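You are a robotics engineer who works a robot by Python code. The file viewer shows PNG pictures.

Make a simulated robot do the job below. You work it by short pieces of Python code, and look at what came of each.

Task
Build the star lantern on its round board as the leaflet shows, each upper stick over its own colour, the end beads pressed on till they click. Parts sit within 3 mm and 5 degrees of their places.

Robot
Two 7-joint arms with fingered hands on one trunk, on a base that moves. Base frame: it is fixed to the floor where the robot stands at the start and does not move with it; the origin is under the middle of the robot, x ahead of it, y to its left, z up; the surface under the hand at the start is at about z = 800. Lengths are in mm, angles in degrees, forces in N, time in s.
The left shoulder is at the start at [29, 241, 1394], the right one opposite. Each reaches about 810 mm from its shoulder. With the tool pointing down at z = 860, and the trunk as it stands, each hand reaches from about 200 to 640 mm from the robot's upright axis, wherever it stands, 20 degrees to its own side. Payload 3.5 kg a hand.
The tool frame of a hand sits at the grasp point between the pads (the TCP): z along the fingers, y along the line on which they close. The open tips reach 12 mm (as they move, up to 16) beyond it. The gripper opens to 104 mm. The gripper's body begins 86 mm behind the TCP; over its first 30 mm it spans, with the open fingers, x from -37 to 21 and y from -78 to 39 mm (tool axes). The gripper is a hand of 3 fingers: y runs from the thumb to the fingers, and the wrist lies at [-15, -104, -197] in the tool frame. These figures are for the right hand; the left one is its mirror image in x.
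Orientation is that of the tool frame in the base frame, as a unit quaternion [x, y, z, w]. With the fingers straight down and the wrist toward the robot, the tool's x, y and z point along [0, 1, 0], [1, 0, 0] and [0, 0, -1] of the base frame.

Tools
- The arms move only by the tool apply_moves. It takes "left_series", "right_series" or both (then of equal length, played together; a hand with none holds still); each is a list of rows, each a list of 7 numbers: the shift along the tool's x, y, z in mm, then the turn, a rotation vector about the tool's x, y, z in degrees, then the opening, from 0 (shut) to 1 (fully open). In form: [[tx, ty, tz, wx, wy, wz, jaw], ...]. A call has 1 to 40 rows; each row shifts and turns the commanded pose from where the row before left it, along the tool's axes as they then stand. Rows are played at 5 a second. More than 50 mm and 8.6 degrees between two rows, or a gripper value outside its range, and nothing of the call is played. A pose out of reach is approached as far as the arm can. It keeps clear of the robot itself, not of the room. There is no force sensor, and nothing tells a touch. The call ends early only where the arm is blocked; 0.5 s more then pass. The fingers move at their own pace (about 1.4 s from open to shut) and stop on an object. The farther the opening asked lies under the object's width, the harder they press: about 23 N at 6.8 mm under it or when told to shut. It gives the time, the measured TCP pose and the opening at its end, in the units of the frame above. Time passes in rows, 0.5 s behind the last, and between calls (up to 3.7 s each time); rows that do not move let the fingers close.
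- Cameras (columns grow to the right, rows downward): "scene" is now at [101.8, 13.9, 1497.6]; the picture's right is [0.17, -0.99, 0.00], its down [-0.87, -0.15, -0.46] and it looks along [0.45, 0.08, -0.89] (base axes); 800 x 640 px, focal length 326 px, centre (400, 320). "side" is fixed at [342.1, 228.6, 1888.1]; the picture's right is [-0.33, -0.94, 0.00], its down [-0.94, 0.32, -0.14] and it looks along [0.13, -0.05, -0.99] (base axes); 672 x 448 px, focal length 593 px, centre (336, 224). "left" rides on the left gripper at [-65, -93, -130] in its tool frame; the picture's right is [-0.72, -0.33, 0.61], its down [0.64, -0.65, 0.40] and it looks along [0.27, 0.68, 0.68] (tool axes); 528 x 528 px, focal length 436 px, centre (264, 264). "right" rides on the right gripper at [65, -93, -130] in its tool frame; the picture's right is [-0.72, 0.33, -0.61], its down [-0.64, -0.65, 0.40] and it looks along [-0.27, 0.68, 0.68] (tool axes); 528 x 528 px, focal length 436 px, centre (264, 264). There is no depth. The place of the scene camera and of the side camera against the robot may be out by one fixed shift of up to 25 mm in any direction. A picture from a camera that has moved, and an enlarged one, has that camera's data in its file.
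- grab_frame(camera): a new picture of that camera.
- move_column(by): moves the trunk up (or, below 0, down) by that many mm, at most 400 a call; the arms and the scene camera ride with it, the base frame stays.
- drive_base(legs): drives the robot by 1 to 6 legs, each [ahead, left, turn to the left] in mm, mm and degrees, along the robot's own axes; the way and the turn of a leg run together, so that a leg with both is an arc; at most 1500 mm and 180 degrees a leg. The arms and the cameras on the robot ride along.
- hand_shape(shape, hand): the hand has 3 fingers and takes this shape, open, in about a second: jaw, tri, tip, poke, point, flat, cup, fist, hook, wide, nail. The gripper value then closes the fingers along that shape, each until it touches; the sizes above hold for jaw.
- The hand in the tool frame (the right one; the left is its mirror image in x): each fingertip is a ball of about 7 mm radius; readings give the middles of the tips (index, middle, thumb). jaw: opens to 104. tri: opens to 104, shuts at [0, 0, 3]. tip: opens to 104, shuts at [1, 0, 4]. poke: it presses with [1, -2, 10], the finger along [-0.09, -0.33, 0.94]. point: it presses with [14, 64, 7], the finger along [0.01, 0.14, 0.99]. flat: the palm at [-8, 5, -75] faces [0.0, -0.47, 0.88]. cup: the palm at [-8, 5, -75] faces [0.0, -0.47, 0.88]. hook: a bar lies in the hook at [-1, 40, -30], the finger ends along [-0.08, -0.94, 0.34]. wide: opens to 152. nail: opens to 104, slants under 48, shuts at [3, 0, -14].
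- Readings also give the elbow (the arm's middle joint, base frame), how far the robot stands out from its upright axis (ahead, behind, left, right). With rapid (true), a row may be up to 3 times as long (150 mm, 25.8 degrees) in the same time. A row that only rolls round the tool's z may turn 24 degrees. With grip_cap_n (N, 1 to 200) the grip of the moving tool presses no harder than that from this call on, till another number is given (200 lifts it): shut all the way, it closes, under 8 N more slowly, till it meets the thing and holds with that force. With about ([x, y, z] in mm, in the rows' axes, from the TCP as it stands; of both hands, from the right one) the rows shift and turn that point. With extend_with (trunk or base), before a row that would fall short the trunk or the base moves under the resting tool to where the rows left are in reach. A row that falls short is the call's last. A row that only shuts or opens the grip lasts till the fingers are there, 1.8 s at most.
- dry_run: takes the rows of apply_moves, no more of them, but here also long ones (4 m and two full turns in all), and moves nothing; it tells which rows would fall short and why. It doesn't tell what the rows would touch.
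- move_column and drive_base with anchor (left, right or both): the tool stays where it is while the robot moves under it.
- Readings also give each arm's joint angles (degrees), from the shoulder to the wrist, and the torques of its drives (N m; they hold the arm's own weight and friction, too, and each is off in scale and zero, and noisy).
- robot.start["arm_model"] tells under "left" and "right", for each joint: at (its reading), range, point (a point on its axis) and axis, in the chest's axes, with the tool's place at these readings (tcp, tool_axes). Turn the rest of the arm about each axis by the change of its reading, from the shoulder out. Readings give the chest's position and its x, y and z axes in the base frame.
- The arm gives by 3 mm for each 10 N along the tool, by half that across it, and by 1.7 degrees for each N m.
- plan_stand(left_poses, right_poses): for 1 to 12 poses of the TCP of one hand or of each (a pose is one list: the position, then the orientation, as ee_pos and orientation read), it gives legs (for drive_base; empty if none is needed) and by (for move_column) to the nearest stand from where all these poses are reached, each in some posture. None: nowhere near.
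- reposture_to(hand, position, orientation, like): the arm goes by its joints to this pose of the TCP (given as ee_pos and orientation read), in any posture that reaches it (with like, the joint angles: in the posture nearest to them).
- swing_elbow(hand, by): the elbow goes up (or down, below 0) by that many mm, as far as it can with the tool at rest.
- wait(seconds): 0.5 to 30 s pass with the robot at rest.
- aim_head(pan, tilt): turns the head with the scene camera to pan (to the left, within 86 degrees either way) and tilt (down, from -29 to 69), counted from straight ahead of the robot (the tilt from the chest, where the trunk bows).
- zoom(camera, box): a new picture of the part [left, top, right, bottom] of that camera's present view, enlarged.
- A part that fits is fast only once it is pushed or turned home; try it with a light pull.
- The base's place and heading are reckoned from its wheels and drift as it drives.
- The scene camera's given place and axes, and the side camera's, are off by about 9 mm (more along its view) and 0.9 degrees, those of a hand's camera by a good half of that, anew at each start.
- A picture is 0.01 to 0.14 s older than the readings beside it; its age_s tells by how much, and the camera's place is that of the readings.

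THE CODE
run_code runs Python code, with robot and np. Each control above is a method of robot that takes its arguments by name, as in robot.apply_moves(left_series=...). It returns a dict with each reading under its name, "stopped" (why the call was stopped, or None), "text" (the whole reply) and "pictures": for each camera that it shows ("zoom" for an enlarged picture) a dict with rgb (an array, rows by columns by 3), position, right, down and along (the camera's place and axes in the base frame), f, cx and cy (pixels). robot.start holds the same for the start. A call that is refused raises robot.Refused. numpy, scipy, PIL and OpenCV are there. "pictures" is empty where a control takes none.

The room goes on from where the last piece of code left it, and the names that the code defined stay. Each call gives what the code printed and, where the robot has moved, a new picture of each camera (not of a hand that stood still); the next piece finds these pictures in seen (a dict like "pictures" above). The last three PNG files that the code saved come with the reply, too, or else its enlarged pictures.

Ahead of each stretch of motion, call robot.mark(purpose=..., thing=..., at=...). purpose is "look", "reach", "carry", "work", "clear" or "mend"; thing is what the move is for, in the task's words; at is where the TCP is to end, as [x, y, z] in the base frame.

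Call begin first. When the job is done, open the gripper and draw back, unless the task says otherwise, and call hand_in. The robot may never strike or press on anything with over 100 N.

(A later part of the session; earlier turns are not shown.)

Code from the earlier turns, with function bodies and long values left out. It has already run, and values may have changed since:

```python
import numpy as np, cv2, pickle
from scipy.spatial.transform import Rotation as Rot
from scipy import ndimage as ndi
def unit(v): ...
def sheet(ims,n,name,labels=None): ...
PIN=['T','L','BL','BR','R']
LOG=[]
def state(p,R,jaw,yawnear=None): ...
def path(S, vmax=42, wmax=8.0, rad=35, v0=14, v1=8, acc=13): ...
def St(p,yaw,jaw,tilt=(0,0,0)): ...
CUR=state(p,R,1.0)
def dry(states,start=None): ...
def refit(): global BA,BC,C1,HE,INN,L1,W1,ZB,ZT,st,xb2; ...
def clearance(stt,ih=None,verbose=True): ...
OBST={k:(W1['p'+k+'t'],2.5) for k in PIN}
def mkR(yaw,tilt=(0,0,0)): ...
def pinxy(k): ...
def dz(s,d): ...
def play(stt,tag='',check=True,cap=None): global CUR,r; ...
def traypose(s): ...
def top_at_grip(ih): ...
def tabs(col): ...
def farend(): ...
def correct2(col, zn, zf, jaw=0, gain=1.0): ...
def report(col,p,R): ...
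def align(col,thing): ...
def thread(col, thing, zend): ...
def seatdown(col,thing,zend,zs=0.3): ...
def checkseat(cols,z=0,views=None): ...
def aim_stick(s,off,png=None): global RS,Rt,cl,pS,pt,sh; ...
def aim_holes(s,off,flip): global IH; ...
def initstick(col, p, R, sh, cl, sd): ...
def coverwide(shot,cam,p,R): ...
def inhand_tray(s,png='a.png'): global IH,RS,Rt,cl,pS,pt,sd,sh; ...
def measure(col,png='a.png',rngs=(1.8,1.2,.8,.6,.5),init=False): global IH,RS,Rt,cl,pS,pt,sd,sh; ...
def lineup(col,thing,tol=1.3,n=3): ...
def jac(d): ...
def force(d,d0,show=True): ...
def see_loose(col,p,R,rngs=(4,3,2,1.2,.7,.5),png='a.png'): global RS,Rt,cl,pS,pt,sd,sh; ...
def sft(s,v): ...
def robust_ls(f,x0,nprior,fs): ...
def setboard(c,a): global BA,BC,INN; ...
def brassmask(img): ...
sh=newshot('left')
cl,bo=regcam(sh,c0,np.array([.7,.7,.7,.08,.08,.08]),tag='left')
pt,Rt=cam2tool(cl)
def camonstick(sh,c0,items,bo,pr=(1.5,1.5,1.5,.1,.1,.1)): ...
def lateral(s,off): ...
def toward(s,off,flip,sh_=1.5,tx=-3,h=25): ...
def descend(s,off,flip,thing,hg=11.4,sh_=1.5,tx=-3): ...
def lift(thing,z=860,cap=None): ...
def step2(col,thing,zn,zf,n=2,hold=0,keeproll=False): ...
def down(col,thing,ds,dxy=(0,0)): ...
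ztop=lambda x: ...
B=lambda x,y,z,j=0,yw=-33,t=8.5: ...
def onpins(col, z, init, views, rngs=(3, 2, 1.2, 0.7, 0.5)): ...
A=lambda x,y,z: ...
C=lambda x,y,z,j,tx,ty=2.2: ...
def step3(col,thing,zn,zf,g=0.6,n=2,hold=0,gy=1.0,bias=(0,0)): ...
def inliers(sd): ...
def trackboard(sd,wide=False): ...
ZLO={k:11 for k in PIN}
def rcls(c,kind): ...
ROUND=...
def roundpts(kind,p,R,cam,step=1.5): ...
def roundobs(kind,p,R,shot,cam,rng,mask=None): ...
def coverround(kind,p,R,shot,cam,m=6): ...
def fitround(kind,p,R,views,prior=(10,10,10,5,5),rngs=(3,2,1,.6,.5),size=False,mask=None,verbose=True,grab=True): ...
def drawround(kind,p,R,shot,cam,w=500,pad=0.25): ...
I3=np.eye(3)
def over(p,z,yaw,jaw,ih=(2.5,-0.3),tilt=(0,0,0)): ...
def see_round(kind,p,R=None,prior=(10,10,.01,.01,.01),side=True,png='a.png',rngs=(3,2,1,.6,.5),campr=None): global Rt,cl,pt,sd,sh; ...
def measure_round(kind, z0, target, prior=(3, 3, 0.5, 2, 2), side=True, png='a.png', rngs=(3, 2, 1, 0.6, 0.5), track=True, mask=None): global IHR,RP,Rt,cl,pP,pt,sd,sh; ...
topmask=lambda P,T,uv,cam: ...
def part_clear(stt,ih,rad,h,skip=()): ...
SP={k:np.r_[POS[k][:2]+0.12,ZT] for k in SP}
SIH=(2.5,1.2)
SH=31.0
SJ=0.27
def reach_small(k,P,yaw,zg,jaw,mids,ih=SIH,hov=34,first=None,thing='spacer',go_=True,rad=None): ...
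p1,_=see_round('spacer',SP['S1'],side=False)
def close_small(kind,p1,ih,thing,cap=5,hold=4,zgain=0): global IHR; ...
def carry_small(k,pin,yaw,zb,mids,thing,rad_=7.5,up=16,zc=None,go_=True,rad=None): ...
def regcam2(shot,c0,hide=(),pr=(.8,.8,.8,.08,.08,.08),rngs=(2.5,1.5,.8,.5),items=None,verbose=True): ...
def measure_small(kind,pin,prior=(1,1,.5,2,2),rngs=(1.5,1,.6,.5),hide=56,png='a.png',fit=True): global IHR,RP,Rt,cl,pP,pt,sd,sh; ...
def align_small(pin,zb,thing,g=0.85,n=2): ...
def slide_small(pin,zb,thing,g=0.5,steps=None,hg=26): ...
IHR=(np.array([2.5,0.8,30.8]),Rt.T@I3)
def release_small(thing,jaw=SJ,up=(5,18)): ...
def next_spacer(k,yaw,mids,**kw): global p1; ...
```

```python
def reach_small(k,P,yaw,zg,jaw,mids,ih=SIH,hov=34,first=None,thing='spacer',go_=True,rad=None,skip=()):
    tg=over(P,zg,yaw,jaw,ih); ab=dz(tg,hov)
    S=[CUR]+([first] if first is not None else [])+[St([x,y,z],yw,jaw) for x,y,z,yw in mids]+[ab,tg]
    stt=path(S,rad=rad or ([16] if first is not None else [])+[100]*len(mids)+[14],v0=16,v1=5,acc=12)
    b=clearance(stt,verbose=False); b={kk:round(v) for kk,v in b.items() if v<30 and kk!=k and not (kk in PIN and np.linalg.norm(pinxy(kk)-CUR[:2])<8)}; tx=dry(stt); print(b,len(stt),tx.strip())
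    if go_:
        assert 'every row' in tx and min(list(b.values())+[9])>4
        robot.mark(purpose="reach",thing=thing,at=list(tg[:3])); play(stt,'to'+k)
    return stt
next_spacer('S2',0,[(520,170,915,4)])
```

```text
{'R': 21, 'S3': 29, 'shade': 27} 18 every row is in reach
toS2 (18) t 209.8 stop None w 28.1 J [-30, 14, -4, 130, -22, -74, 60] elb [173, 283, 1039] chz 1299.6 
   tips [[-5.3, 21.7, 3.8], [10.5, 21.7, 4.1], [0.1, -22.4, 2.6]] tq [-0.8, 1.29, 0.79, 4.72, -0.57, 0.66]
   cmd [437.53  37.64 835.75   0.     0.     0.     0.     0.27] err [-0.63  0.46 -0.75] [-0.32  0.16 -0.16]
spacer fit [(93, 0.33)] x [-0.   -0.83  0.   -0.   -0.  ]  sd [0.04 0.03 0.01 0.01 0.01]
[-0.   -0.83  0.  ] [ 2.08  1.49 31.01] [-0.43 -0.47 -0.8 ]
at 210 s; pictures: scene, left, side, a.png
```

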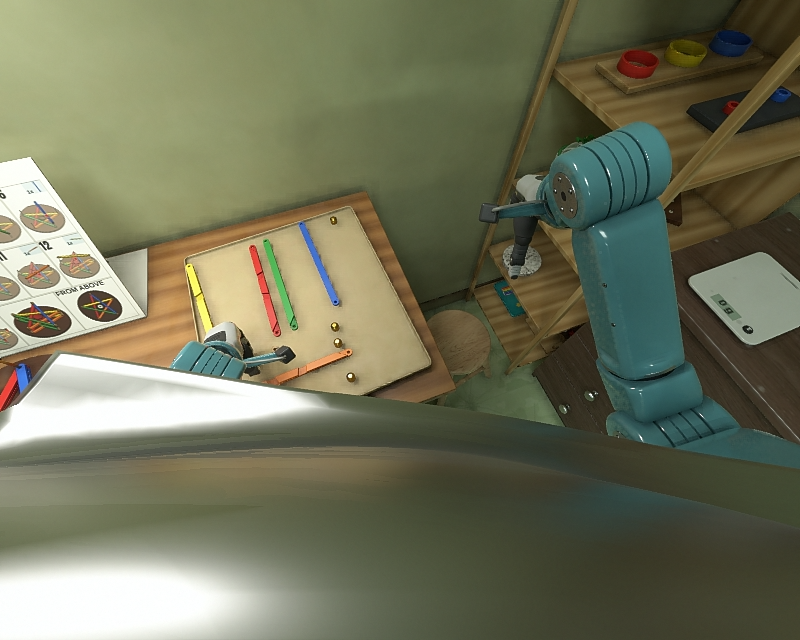

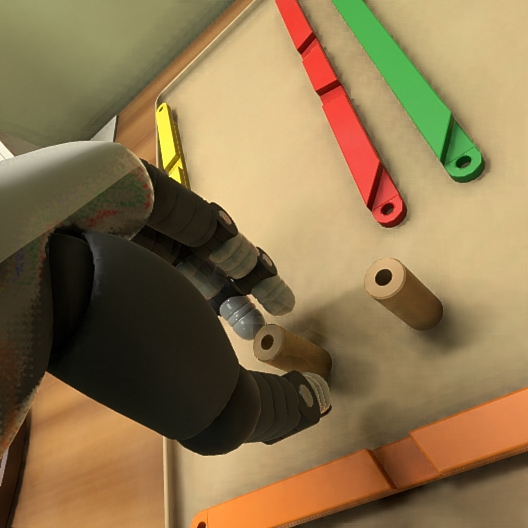

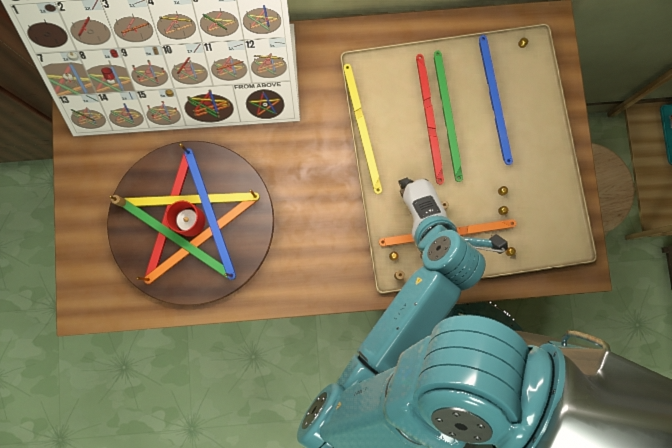

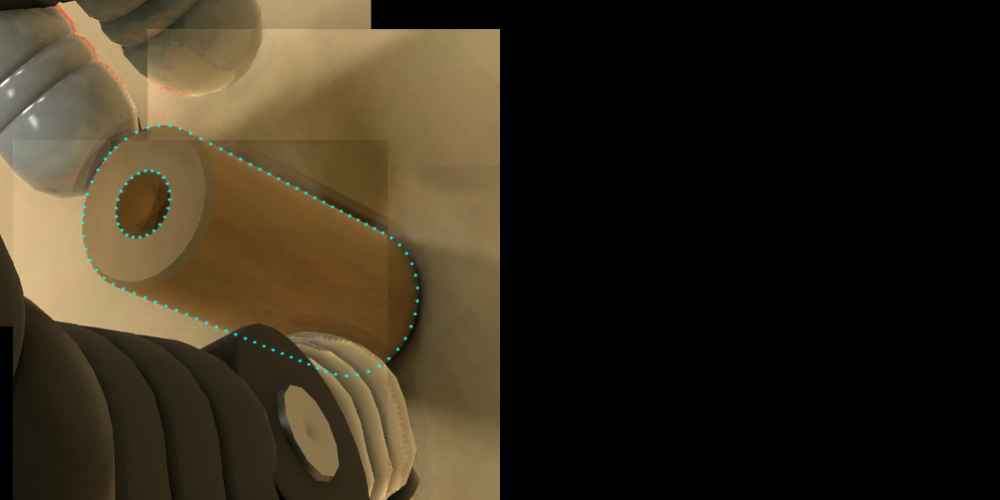

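```python
close_small('spacer',p1,SIH,'spacer',hold=3)
IHR=(np.r_[IHR[0][:2]*0.5+np.array([2.7,0.9])*0.5,IHR[0][2]],IHR[1])
stt=carry_small('S2','T',10,70,[(530,150,915,3)],'spacer',up=26,zc=938)
measure_small('spacer','T')
```

```text
close (3) t 211.7 stop None w 2.3 J [-30, 14, -4, 130, -22, -74, 59] elb [170, 280, 1038] chz 1299.6 
   tips [[-6.0, 5.0, 3.6], [10.8, 8.5, 4.9], [-0.8, -11.8, 3.3]] tq [-0.71, 1.62, 0.91, 4.71, -0.31, 0.48]
   cmd [437.82  37.22 835.75   0.     0.     0.     0.     0.  ] err [-1.92 -0.62  0.85] [-0.32  0.16 -0.16]
spacer fit [(73, 1.13)] x [-0.25  0.23 -0.02  5.55  2.14]  sd [0.21 0.13 0.27 0.25 0.38]
moved [-0.9   1.92  0.08] in hand [ 4.24  0.12 31.86] axis in hand [-5.42  2.53]
part clear {'T': 4}
clear {'T': 23, 'S3': 29, 'S4': 36}
15 every row is in reach
carryS2 (15) t 215.2 stop None w 1.6 J [-44, 46, 52, 86, 49, -49, 23] elb [290, 388, 1156] chz 1300.2 
   tips [[-6.0, 5.0, 3.6], [11.8, 9.0, 5.1], [0.2, -11.0, 2.7]] tq [-1.53, 6.23, 6.07, 2.55, -0.21, 0.86]
   cmd [676.86 386.31 916.72  10.     0.     0.     0.     0.  ] err [-1.66  0.29  0.38] [-0.41  0.05 -0.14]
board still 87 85 [ 0.01 -0.04]
reg2 [0.21 0.66 1.54 0.01 0.01 0.03] [(17, 0.1), (65, 0.36), (74, 0.28)] sd [0.35 0.33 0.64]
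spacer fit [(46, 0.7)] x [ 0.86  0.12  0.08 -2.57 -4.16]  sd [0.24 0.24 0.42 0.27 0.3 ]
in hand [ 2.65  2.64 31.85] tool-cmd [-0.93  1.01 -2.08] | bottom err [1.53 0.65] z 67.95 axis [-1.49 -3.21]
at 215 s; pictures: scene, left, side, a.png
```

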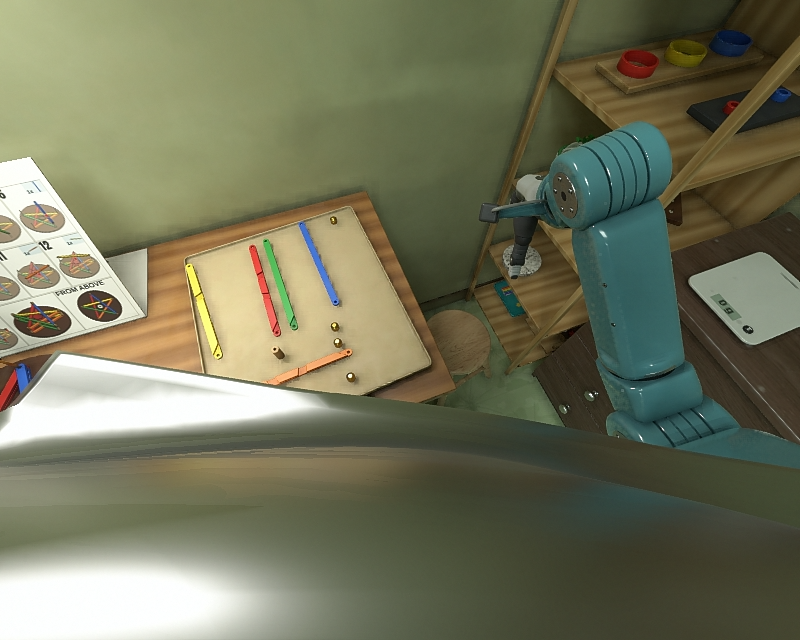

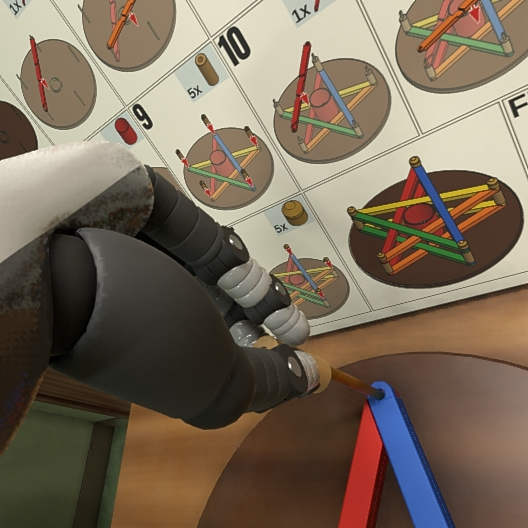

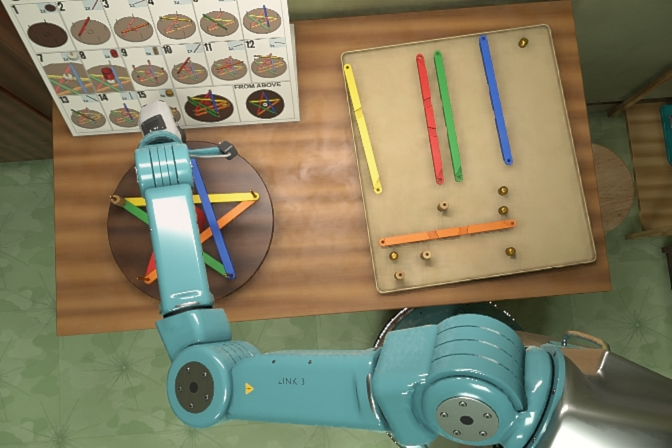

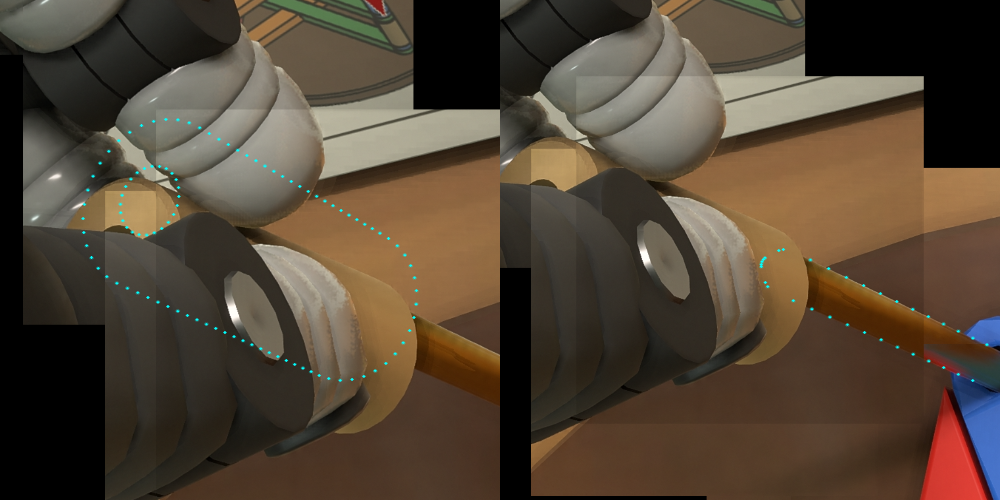

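```python
def searchround(kind,p,R,shot,cam,rng=6,tl=8):
    # coarse search across the view for a part in the hand, scored by edge strength
    v=unit(p-cam.pos); a=unit(np.cross(v,[0,0,1.])); b=unit(np.cross([0,0,1.],a)); hh=ROUND[kind]['prof'][-1][1]
    c=cam.proj(p+R@[0,0,hh/2]); shot.fill(robot,(c[0]-400,c[1]-330,c[0]+400,c[1]+330)); l,t=int(c[0]-480),int(c[1]-480)
    im=np.sqrt(shot.img[t:t+960,l:l+960].astype(np.float32)+4); gx=ndi.gaussian_filter(im,(2,2,0),order=(0,1,0)); gy=ndi.gaussian_filter(im,(2,2,0),order=(1,0,0)); cls=rcls(ndi.gaussian_filter(shot.img[t:t+960,l:l+960].astype(np.float32),(2,2,0)),kind)
    best=[]; g=np.arange(-rng,rng+.01,.4); D=(g[:,None,None]*a+g[None,:,None]*b).reshape(-1,3)
    for ta in np.arange(-tl,tl+.1,2):
      for tb in (-4,0,4):
        R1=Rot.from_rotvec(b*ta+a*tb,degrees=True).as_matrix()@R; p1=p+(R-R1)@[0,0,hh*.8]; P,N,T=roundpts(kind,p1,R1,cam)
        U=np.clip(cam.proj((p1+P@R1.T)[None]+D[:,None])-[l,t],12,947); i,j=U[...,1].astype(int),U[...,0].astype(int); Ui=U-N*7; Uo=U+N*7
        ok=cls[Ui[...,1].astype(int),Ui[...,0].astype(int)]|((T==1)&cls[Uo[...,1].astype(int),Uo[...,0].astype(int)])
        s=(np.minimum(np.linalg.norm(gx[i,j]*N[:,:1]+gy[i,j]*N[:,1:],axis=2),0.25)*ok).mean(1)-0.0004*np.linalg.norm(D,axis=1)-0.0003*(abs(ta)+abs(tb)); k=s.argmax(); best.append((s[k],p1+D[k],R1))
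    best.sort(key=lambda x:-x[0]); print('search',round(best[0][0],3),best[0][1]-p); return best[0][1],best[0][2]
p_,R_=searchround('spacer',pt+Rt@[3.5,0,31.5],I3,sh,cl)
pP,RP=fitround('spacer',p_,R_,[(sh,cl)],prior=(1,1,.4,2,2),rngs=(1,.7,.5)); IHR=(Rt.T@(pP-pt),Rt.T@RP)
print(IHR[0],np.degrees(IHR[1][:2,2]),'bottom err',pP[:2]-pinxy('T'),pP[2]-ZB,'grip err',(pP+26*RP[:,2])[:2]-pinxy('T'))
sheet([drawround('spacer',pP,RP,sh,cl,800)],1,'a.png')
```

```text
search 0.115 [-2.39  0.19  0.09]
spacer fit [(65, 0.3)] x [-0.13 -0.05  0.06  0.82 -0.17]  sd [0.2  0.2  0.34 0.3  0.28]
[ 4.32 -2.36 31.36] [3.2  2.23] bottom err [-3.69  1.41] 68.41134315834051 grip err [-3.13  2.96]
at 215 s; pictures: a.png
```

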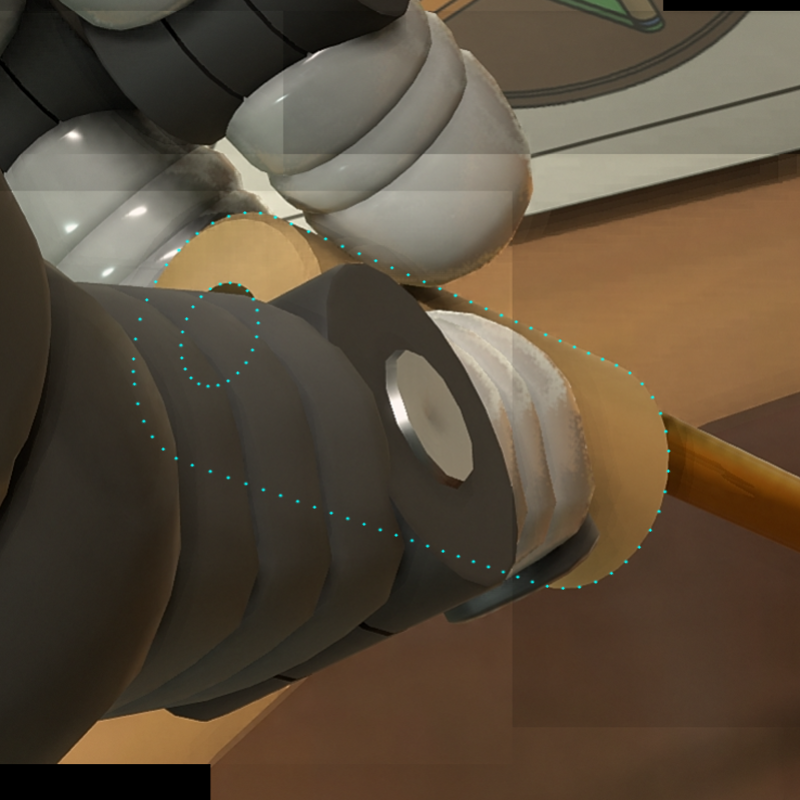

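```python
def upright(pin,zb,g=0.9,gt=0.9):
    ax=np.cross(RP[:,2],[0,0,1.]); dR=Rot.from_rotvec(ax*gt).as_matrix() if np.linalg.norm(ax)>np.radians(1.0) else I3
    e=np.r_[-g*(pP[:2]-pinxy(pin)),ZB+zb-pP[2]]
    return state(pP+e+dR@(pt-pP)+(CUR[:3]-pt),dR@mkR(CUR[3],CUR[4:7]),0,CUR[3])
def align_small(pin,zb,thing,g=0.85,n=2):
    t=upright(pin,zb,g); robot.mark(purpose="carry",thing=thing,at=list(t[:3])); m=t.copy(); m[2]=(CUR[2]+t[2])/2
    play(([CUR+(m-CUR)*.55] if n>2 else [])+[m,t],'align',check=False)
align_small('T',68,'spacer',g=0.85,n=3); measure_small('spacer','T')
```

```text
align (3) t 216.0 stop None w 1.6 J [-43, 46, 51, 87, 43, -49, 26] elb [295, 388, 1151] chz 1300.2 
   tips [[-6.0, 5.0, 3.6], [10.9, 9.4, 4.5], [0.2, -11.0, 2.7]] tq [-0.99, 6.88, 5.91, 2.1, -0.07, 0.85]
   cmd [679.39 383.43 916.1    9.96  -1.64   2.84  -0.04   0.  ] err [-2.79 -1.13  0.4 ] [ 0.02 -0.13 -0.23]
board still 85 85 [ 0.01 -0.04]
reg2 [ 0.06 -0.08  1.64  0.04 -0.    0.02] [(19, 0.06), (59, 0.3), (72, 0.27)] sd [0.36 0.34 0.65]
spacer fit [(74, 0.47)] x [ 0.1  -0.22 -0.13 -0.89  0.46]  sd [0.23 0.24 0.38 0.3  0.27]
in hand [ 3.83 -2.48 31.46] tool-cmd [-0.45 -0.45 -1.54] | bottom err [-0.34 -1.93] z 68.4 axis [1.01 1.58]
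at 216 s; pictures: scene, left, side, a.png
```

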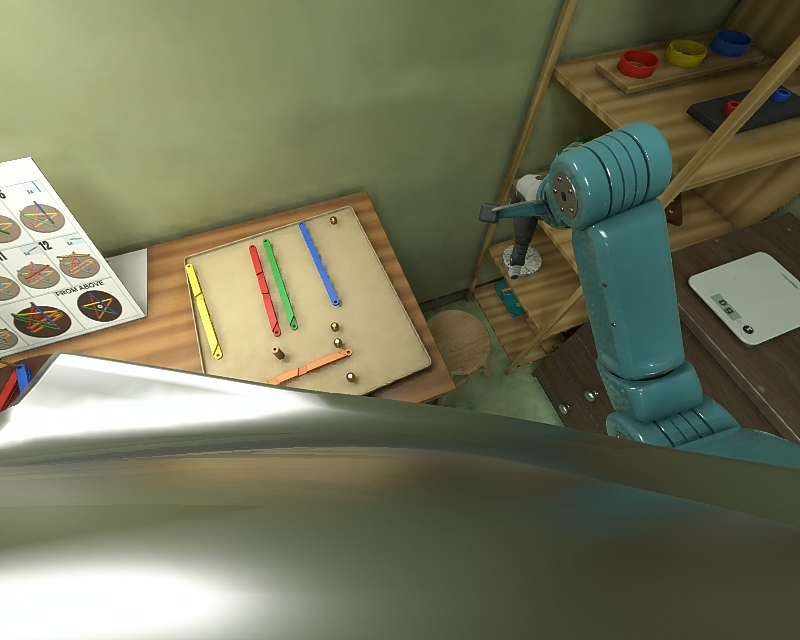

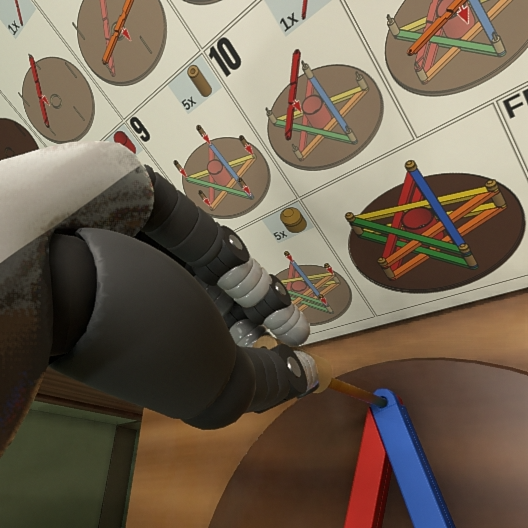

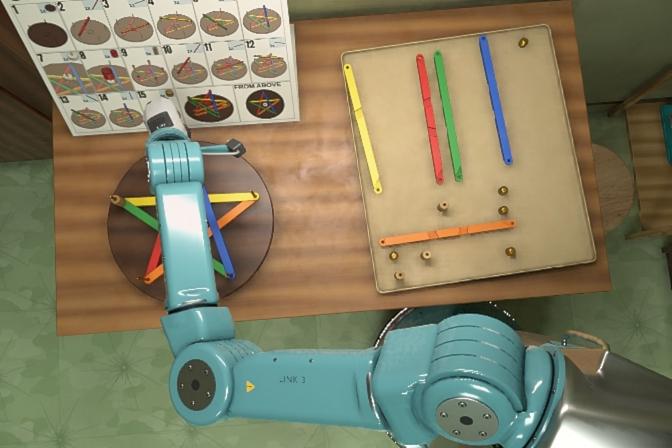

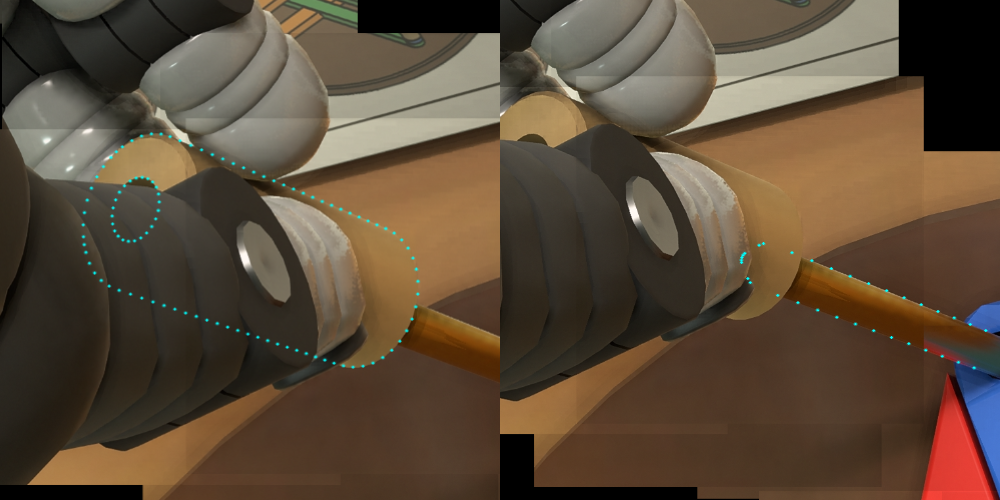

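```python
slide_small('T',52,'spacer',g=0.6,hg=6,steps=(1.5,4,7.5,12)); measure_small('spacer','T',hide=40,prior=(1,1,.5,3,3),rngs=(2,1.2,.7,.5))
```

```text
slide (5) t 217.3 stop None w 1.6 J [-41, 46, 48, 85, 42, -47, 26] elb [294, 385, 1149] chz 1300.2 
   tips [[-6.0, 5.0, 3.6], [10.9, 9.4, 4.5], [0.2, -11.0, 2.7]] tq [-1.04, 6.49, 5.88, 2.49, -0.22, 0.94]
   cmd [679.53 384.48 899.7    9.96  -1.64   2.84  -0.04   0.  ] err [-1.43 -0.28 -0.4 ] [ 0.02 -0.13 -0.23]
force on hand [-0.62 -0.03  0.25] sd [1.22 0.5  1.51] res [-0.18 -0.53 -0.08  0.38 -0.13  0.    0.06]
board still 86 86 [ 0.01 -0.04]
reg2 [0.38 0.72 1.37 0.   0.01 0.02] [(11, 0.04), (60, 0.26), (73, 0.29)] sd [0.34 0.33 0.64]
spacer fit [(71, 0.75)] x [ 0.17  0.21 -0.41  0.81 -0.86]  sd [0.25 0.26 0.4  0.35 0.34]
in hand [ 4.19 -1.99 31.91] tool-cmd [-0.71 -0.06 -2.34] | bottom err [-0.05 -0.04] z 50.78 axis [0.19 0.8 ]
at 217 s; pictures: scene, left, side, a.png
```

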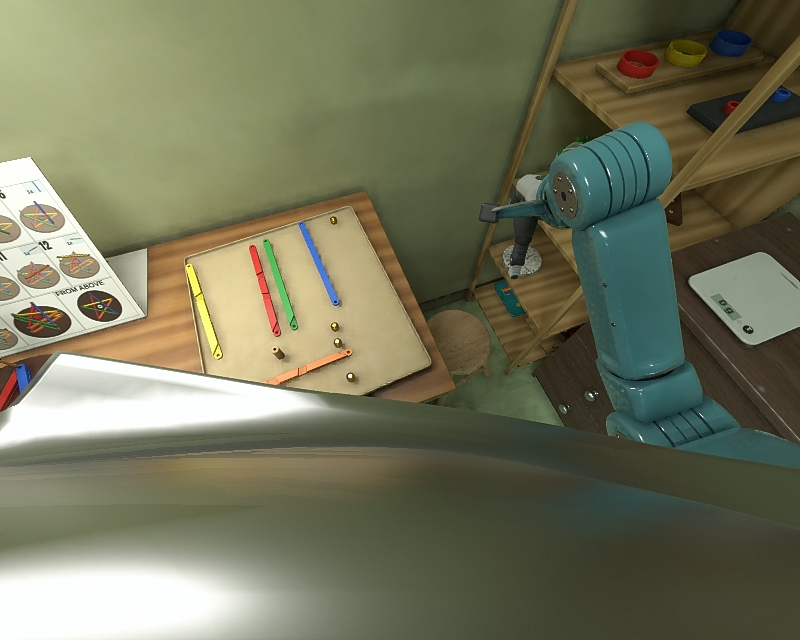

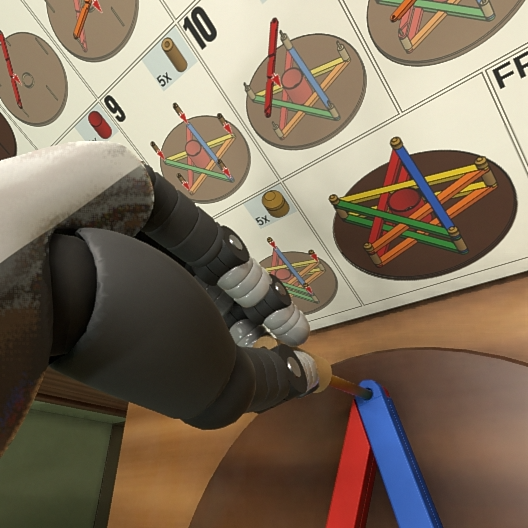

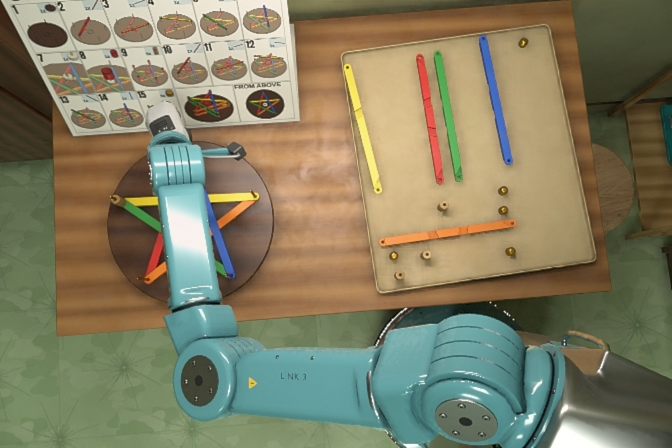

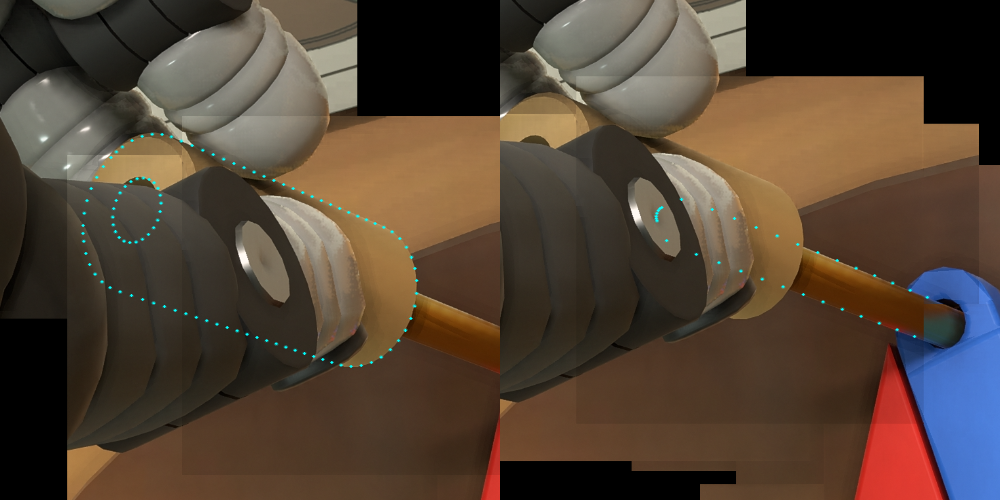

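```python
import inspect
slide_small('T',10.5,'spacer',g=0.5)
measure_small('spacer','T',hide=0)
```

```text
slide (8) t 219.4 stop None w 1.6 J [-36, 45, 42, 78, 40, -42, 25] elb [301, 371, 1131] chz 1300.2 
   tips [[-6.0, 5.0, 3.6], [10.9, 9.4, 4.5], [0.2, -11.0, 2.7]] tq [-1.18, 7.61, 5.69, 2.73, -0.15, 0.82]
   cmd [679.51 384.32 859.42   9.96  -1.64   2.84  -0.04   0.  ] err [-0.01 -0.52 -1.42] [ 0.02 -0.13 -0.23]
force on hand [ 1.72  0.44 -2.16] sd [1.3  0.53 1.64] res [-0.06  0.95 -0.44 -0.08  0.01 -0.04 -0.02]
board still 75 75 [ 0.01 -0.03]
reg2 [-0.36  0.24  1.59  0.01 -0.01  0.01] [(54, 0.27), (54, 0.5)] sd [0.3  0.35 0.62]
spacer fit [(72, 0.53)] x [-0.32  0.01 -0.03  0.73  0.36]  sd [0.24 0.25 0.39 0.33 0.31]
in hand [ 4.49 -2.37 31.95] tool-cmd [ 0.33 -0.11 -2.6 ] | bottom err [ 0.52 -0.01] z 10.2 axis [0.56 0.05]
at 219 s; pictures: scene, left, side, a.png
```

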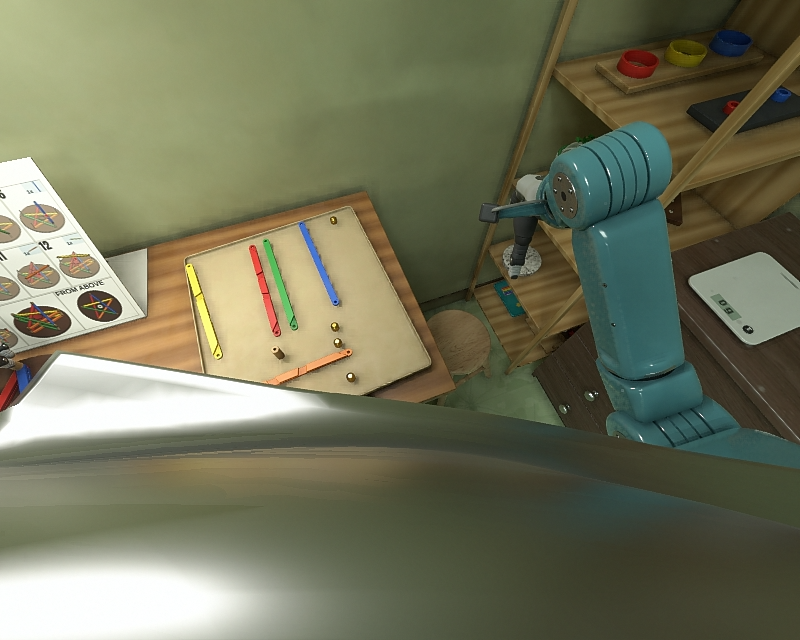

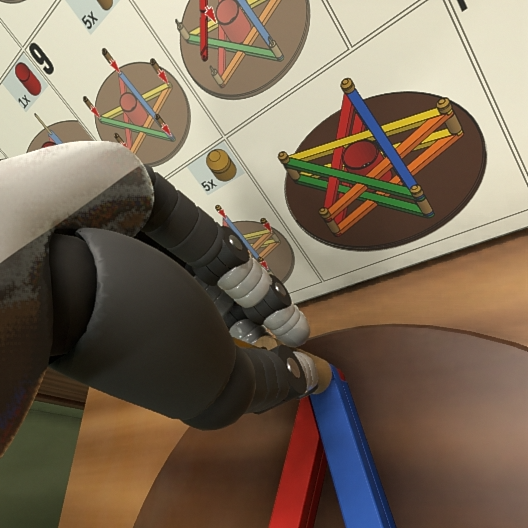

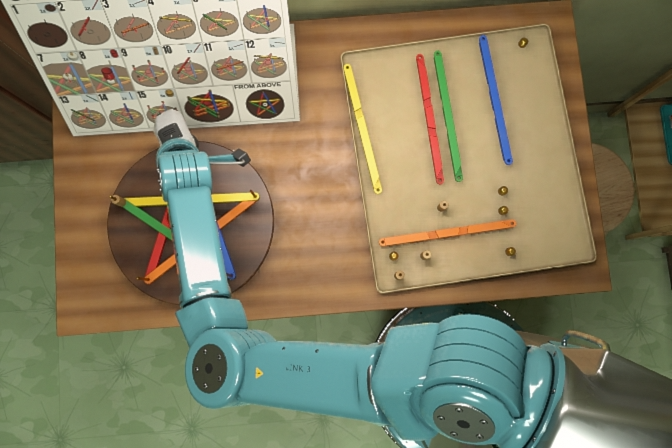

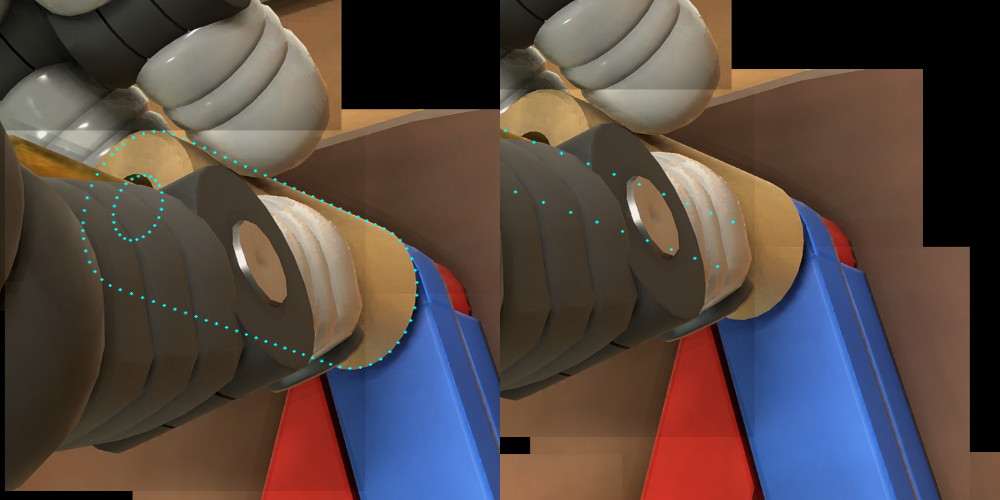

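```python
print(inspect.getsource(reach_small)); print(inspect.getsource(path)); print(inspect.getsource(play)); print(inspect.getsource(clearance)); print(SP, SJ, SIH, SH); print({k:pinxy(k) for k in ['T','L','BL','BR','R']}); print(OBST)
```

```text
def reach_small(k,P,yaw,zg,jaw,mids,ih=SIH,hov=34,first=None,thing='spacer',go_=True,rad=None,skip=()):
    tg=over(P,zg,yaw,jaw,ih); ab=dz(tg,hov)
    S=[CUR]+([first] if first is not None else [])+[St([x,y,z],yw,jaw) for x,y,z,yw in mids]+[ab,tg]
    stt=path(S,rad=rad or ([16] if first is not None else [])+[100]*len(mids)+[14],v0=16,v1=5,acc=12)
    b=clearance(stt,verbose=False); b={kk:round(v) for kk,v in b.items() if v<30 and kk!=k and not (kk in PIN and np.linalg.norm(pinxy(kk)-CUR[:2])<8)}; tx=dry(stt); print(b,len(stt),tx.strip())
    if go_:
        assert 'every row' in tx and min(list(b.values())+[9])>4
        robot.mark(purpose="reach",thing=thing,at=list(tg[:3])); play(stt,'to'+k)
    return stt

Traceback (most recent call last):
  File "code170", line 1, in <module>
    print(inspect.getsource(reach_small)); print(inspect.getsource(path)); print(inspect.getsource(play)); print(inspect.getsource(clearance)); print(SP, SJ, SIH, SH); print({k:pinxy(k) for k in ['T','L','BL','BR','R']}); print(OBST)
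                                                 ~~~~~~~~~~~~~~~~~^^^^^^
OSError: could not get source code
at 219 s; pictures: none, as the robot has not moved
```

```python
import glob,re
print(SP, SJ, SIH, SH); print({k:pinxy(k) for k in ['T','L','BL','BR','R']}); print(OBST)
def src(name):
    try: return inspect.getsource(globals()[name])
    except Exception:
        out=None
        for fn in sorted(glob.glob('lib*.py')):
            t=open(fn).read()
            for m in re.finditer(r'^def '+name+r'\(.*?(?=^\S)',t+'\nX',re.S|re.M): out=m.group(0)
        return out
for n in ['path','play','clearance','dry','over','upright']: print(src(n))
```

```text
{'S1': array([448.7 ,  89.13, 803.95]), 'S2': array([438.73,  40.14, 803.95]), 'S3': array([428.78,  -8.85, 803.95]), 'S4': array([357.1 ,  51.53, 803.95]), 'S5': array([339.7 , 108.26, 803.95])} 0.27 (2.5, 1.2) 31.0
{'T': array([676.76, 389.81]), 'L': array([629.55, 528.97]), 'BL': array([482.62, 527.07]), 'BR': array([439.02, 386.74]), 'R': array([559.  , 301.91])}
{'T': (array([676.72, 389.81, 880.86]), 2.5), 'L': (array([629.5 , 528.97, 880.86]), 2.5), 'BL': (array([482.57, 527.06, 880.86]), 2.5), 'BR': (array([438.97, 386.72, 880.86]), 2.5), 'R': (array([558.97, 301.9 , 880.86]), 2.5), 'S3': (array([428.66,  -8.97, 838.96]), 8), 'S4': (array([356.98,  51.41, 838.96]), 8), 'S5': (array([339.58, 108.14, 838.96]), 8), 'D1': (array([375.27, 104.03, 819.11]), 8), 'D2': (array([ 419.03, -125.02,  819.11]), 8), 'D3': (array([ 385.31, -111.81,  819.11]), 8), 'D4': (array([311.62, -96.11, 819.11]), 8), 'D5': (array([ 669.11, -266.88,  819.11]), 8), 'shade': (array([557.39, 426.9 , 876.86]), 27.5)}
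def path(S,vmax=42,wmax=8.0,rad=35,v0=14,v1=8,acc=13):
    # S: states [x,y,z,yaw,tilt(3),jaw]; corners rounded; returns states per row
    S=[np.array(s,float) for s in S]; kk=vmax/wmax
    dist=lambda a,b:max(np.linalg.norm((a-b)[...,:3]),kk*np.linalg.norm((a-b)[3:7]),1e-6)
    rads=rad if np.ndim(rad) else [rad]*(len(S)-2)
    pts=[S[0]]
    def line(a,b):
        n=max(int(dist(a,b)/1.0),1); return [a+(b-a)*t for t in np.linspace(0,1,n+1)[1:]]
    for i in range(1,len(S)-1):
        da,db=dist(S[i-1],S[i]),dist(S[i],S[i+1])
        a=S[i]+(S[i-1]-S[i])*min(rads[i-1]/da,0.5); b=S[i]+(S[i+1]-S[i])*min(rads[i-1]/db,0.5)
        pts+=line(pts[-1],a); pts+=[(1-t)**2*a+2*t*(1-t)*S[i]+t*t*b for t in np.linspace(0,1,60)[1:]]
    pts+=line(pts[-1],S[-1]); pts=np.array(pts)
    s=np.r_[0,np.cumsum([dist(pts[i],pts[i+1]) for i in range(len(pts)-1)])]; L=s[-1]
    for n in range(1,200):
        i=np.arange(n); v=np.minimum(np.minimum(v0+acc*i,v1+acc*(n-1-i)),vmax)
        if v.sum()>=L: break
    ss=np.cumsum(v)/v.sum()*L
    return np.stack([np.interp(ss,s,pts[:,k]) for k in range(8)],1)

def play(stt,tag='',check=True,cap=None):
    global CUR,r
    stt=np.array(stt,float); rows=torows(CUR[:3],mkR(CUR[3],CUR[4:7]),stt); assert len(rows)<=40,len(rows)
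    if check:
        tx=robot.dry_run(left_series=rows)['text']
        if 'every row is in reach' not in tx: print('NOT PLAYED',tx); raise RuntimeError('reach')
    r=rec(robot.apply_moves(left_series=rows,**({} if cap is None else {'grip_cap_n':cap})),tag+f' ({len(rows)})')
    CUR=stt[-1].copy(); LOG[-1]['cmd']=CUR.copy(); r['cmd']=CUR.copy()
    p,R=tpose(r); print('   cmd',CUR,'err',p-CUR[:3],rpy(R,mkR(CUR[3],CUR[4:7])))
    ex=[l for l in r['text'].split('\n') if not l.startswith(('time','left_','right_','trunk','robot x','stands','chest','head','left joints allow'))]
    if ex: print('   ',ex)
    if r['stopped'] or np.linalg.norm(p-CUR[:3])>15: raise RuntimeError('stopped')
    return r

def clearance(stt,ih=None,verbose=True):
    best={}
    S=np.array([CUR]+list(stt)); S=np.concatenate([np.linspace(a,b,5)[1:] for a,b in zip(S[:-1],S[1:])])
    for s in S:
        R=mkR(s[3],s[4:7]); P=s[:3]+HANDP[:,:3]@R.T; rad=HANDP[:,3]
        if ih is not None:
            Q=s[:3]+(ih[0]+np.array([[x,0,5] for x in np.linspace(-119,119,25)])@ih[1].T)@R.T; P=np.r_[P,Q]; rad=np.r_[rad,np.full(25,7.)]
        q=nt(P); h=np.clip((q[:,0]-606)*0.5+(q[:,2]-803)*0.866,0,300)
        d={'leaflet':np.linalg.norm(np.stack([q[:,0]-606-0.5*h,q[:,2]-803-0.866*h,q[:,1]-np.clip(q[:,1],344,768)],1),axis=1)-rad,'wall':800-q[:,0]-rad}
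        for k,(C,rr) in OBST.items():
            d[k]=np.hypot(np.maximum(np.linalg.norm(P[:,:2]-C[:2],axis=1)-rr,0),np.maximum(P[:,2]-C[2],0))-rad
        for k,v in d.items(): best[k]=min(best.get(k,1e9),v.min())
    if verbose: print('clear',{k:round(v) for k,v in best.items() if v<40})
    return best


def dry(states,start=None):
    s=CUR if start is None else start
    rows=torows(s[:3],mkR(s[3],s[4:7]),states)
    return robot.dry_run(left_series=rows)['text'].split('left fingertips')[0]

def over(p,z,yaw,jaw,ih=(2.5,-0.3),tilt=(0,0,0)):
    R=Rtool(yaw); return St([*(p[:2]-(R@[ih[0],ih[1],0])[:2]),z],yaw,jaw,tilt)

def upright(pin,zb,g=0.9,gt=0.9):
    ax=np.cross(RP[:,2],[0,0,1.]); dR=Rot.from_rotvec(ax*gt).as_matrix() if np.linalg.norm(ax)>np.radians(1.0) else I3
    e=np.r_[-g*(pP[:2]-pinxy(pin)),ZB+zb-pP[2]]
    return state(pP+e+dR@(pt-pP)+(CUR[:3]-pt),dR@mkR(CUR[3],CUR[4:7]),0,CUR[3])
at 219 s; pictures: none, as the robot has not moved
```

```python
release_small('spacer'); ZLO['T']=46
next_spacer('S3',10,[(540,160,915,10)])
```

```text
let go (3) t 221.5 stop None w 28.0 J [-38, 45, 45, 81, 41, -44, 25] elb [299, 376, 1136] chz 1300.2 
   tips [[-5.7, 21.7, 4.1], [10.9, 22.2, 4.7], [-0.1, -22.7, 2.8]] tq [-1.0, 7.56, 5.75, 2.31, -0.03, 0.78]
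   cmd [679.51 384.32 877.42   9.96  -1.64   2.84  -0.04   0.27] err [-0.31 -0.82 -0.12] [ 0.02 -0.13 -0.23]
{} 16 every row is in reach
toS3 (16) t 225.1 stop None w 28.0 J [-19, 11, -15, 124, -31, -88, 71] elb [195, 233, 1012] chz 1299.8 
   tips [[-5.7, 21.7, 4.1], [10.9, 22.2, 4.7], [-0.1, -22.7, 2.8]] tq [1.18, 0.66, 0.71, 4.73, -0.5, 0.48]
   cmd [428.03 -11.52 835.75  10.     0.     0.     0.     0.27] err [-0.83 -0.38 -0.95] [-0.26  0.22 -0.14]
spacer fit [(95, 0.39)] x [-0.28  0.55  0.   -0.   -0.  ]  sd [0.04 0.04 0.01 0.01 0.01]
[-0.28  0.55  0.  ] [ 3.39  1.51 31.07] [-0.56 -0.48 -0.75]
at 225 s; pictures: scene, left, side, a.png
```

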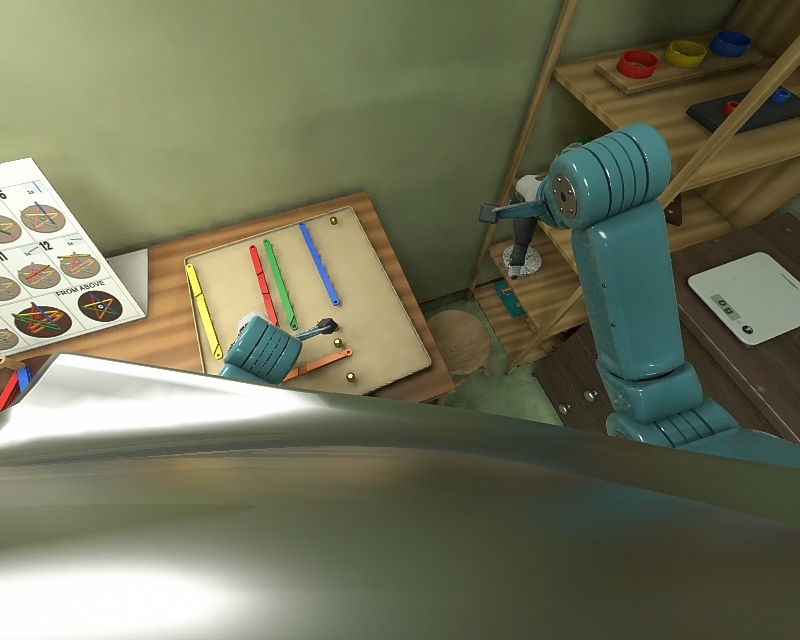

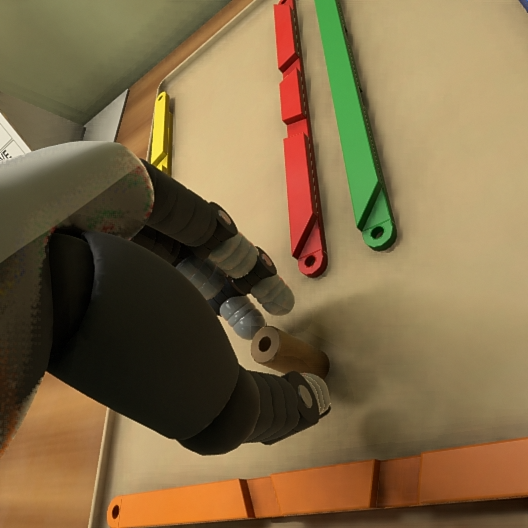

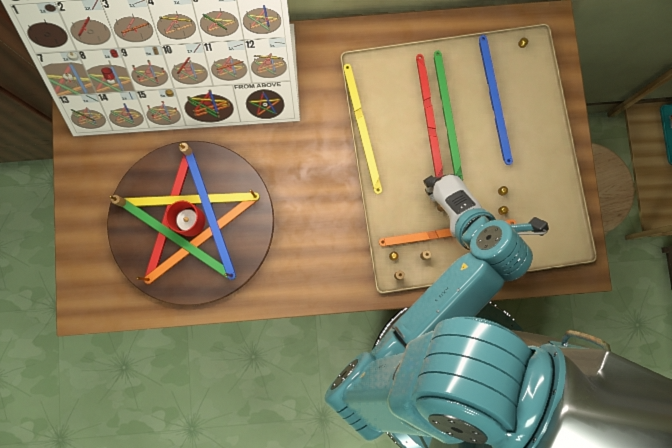

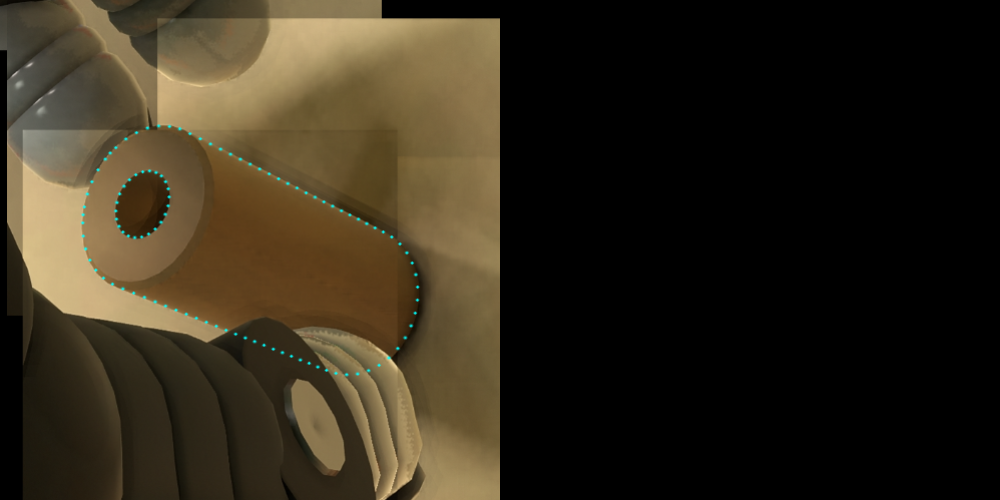

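```python
close_small('spacer',p1,SIH,'spacer',hold=3)
```

```text
close (4) t 227.3 stop None w 5.6 J [-19, 12, -15, 125, -31, -88, 71] elb [196, 234, 1017] chz 1299.8 
   tips [[-6.1, 8.9, 3.6], [12.8, 8.8, 4.9], [-0.5, -11.2, 2.8]] tq [0.69, 0.81, 0.45, 4.6, -0.44, 0.35]
   cmd [428.18 -10.59 835.75  10.     0.     0.     0.     0.  ] err [ 0.72 -0.71  0.85] [-0.26  0.22 -0.14]
spacer fit [(77, 0.43)] x [ 0.03 -0.93  0.03 -2.43  0.83]  sd [0.21 0.2  0.27 0.5  0.53]
moved [-0.23 -1.67  0.05] in hand [ 1.34 -0.06 31.45] axis in hand [2.36 1.46]
at 227 s; pictures: scene, left, side, a.png
```

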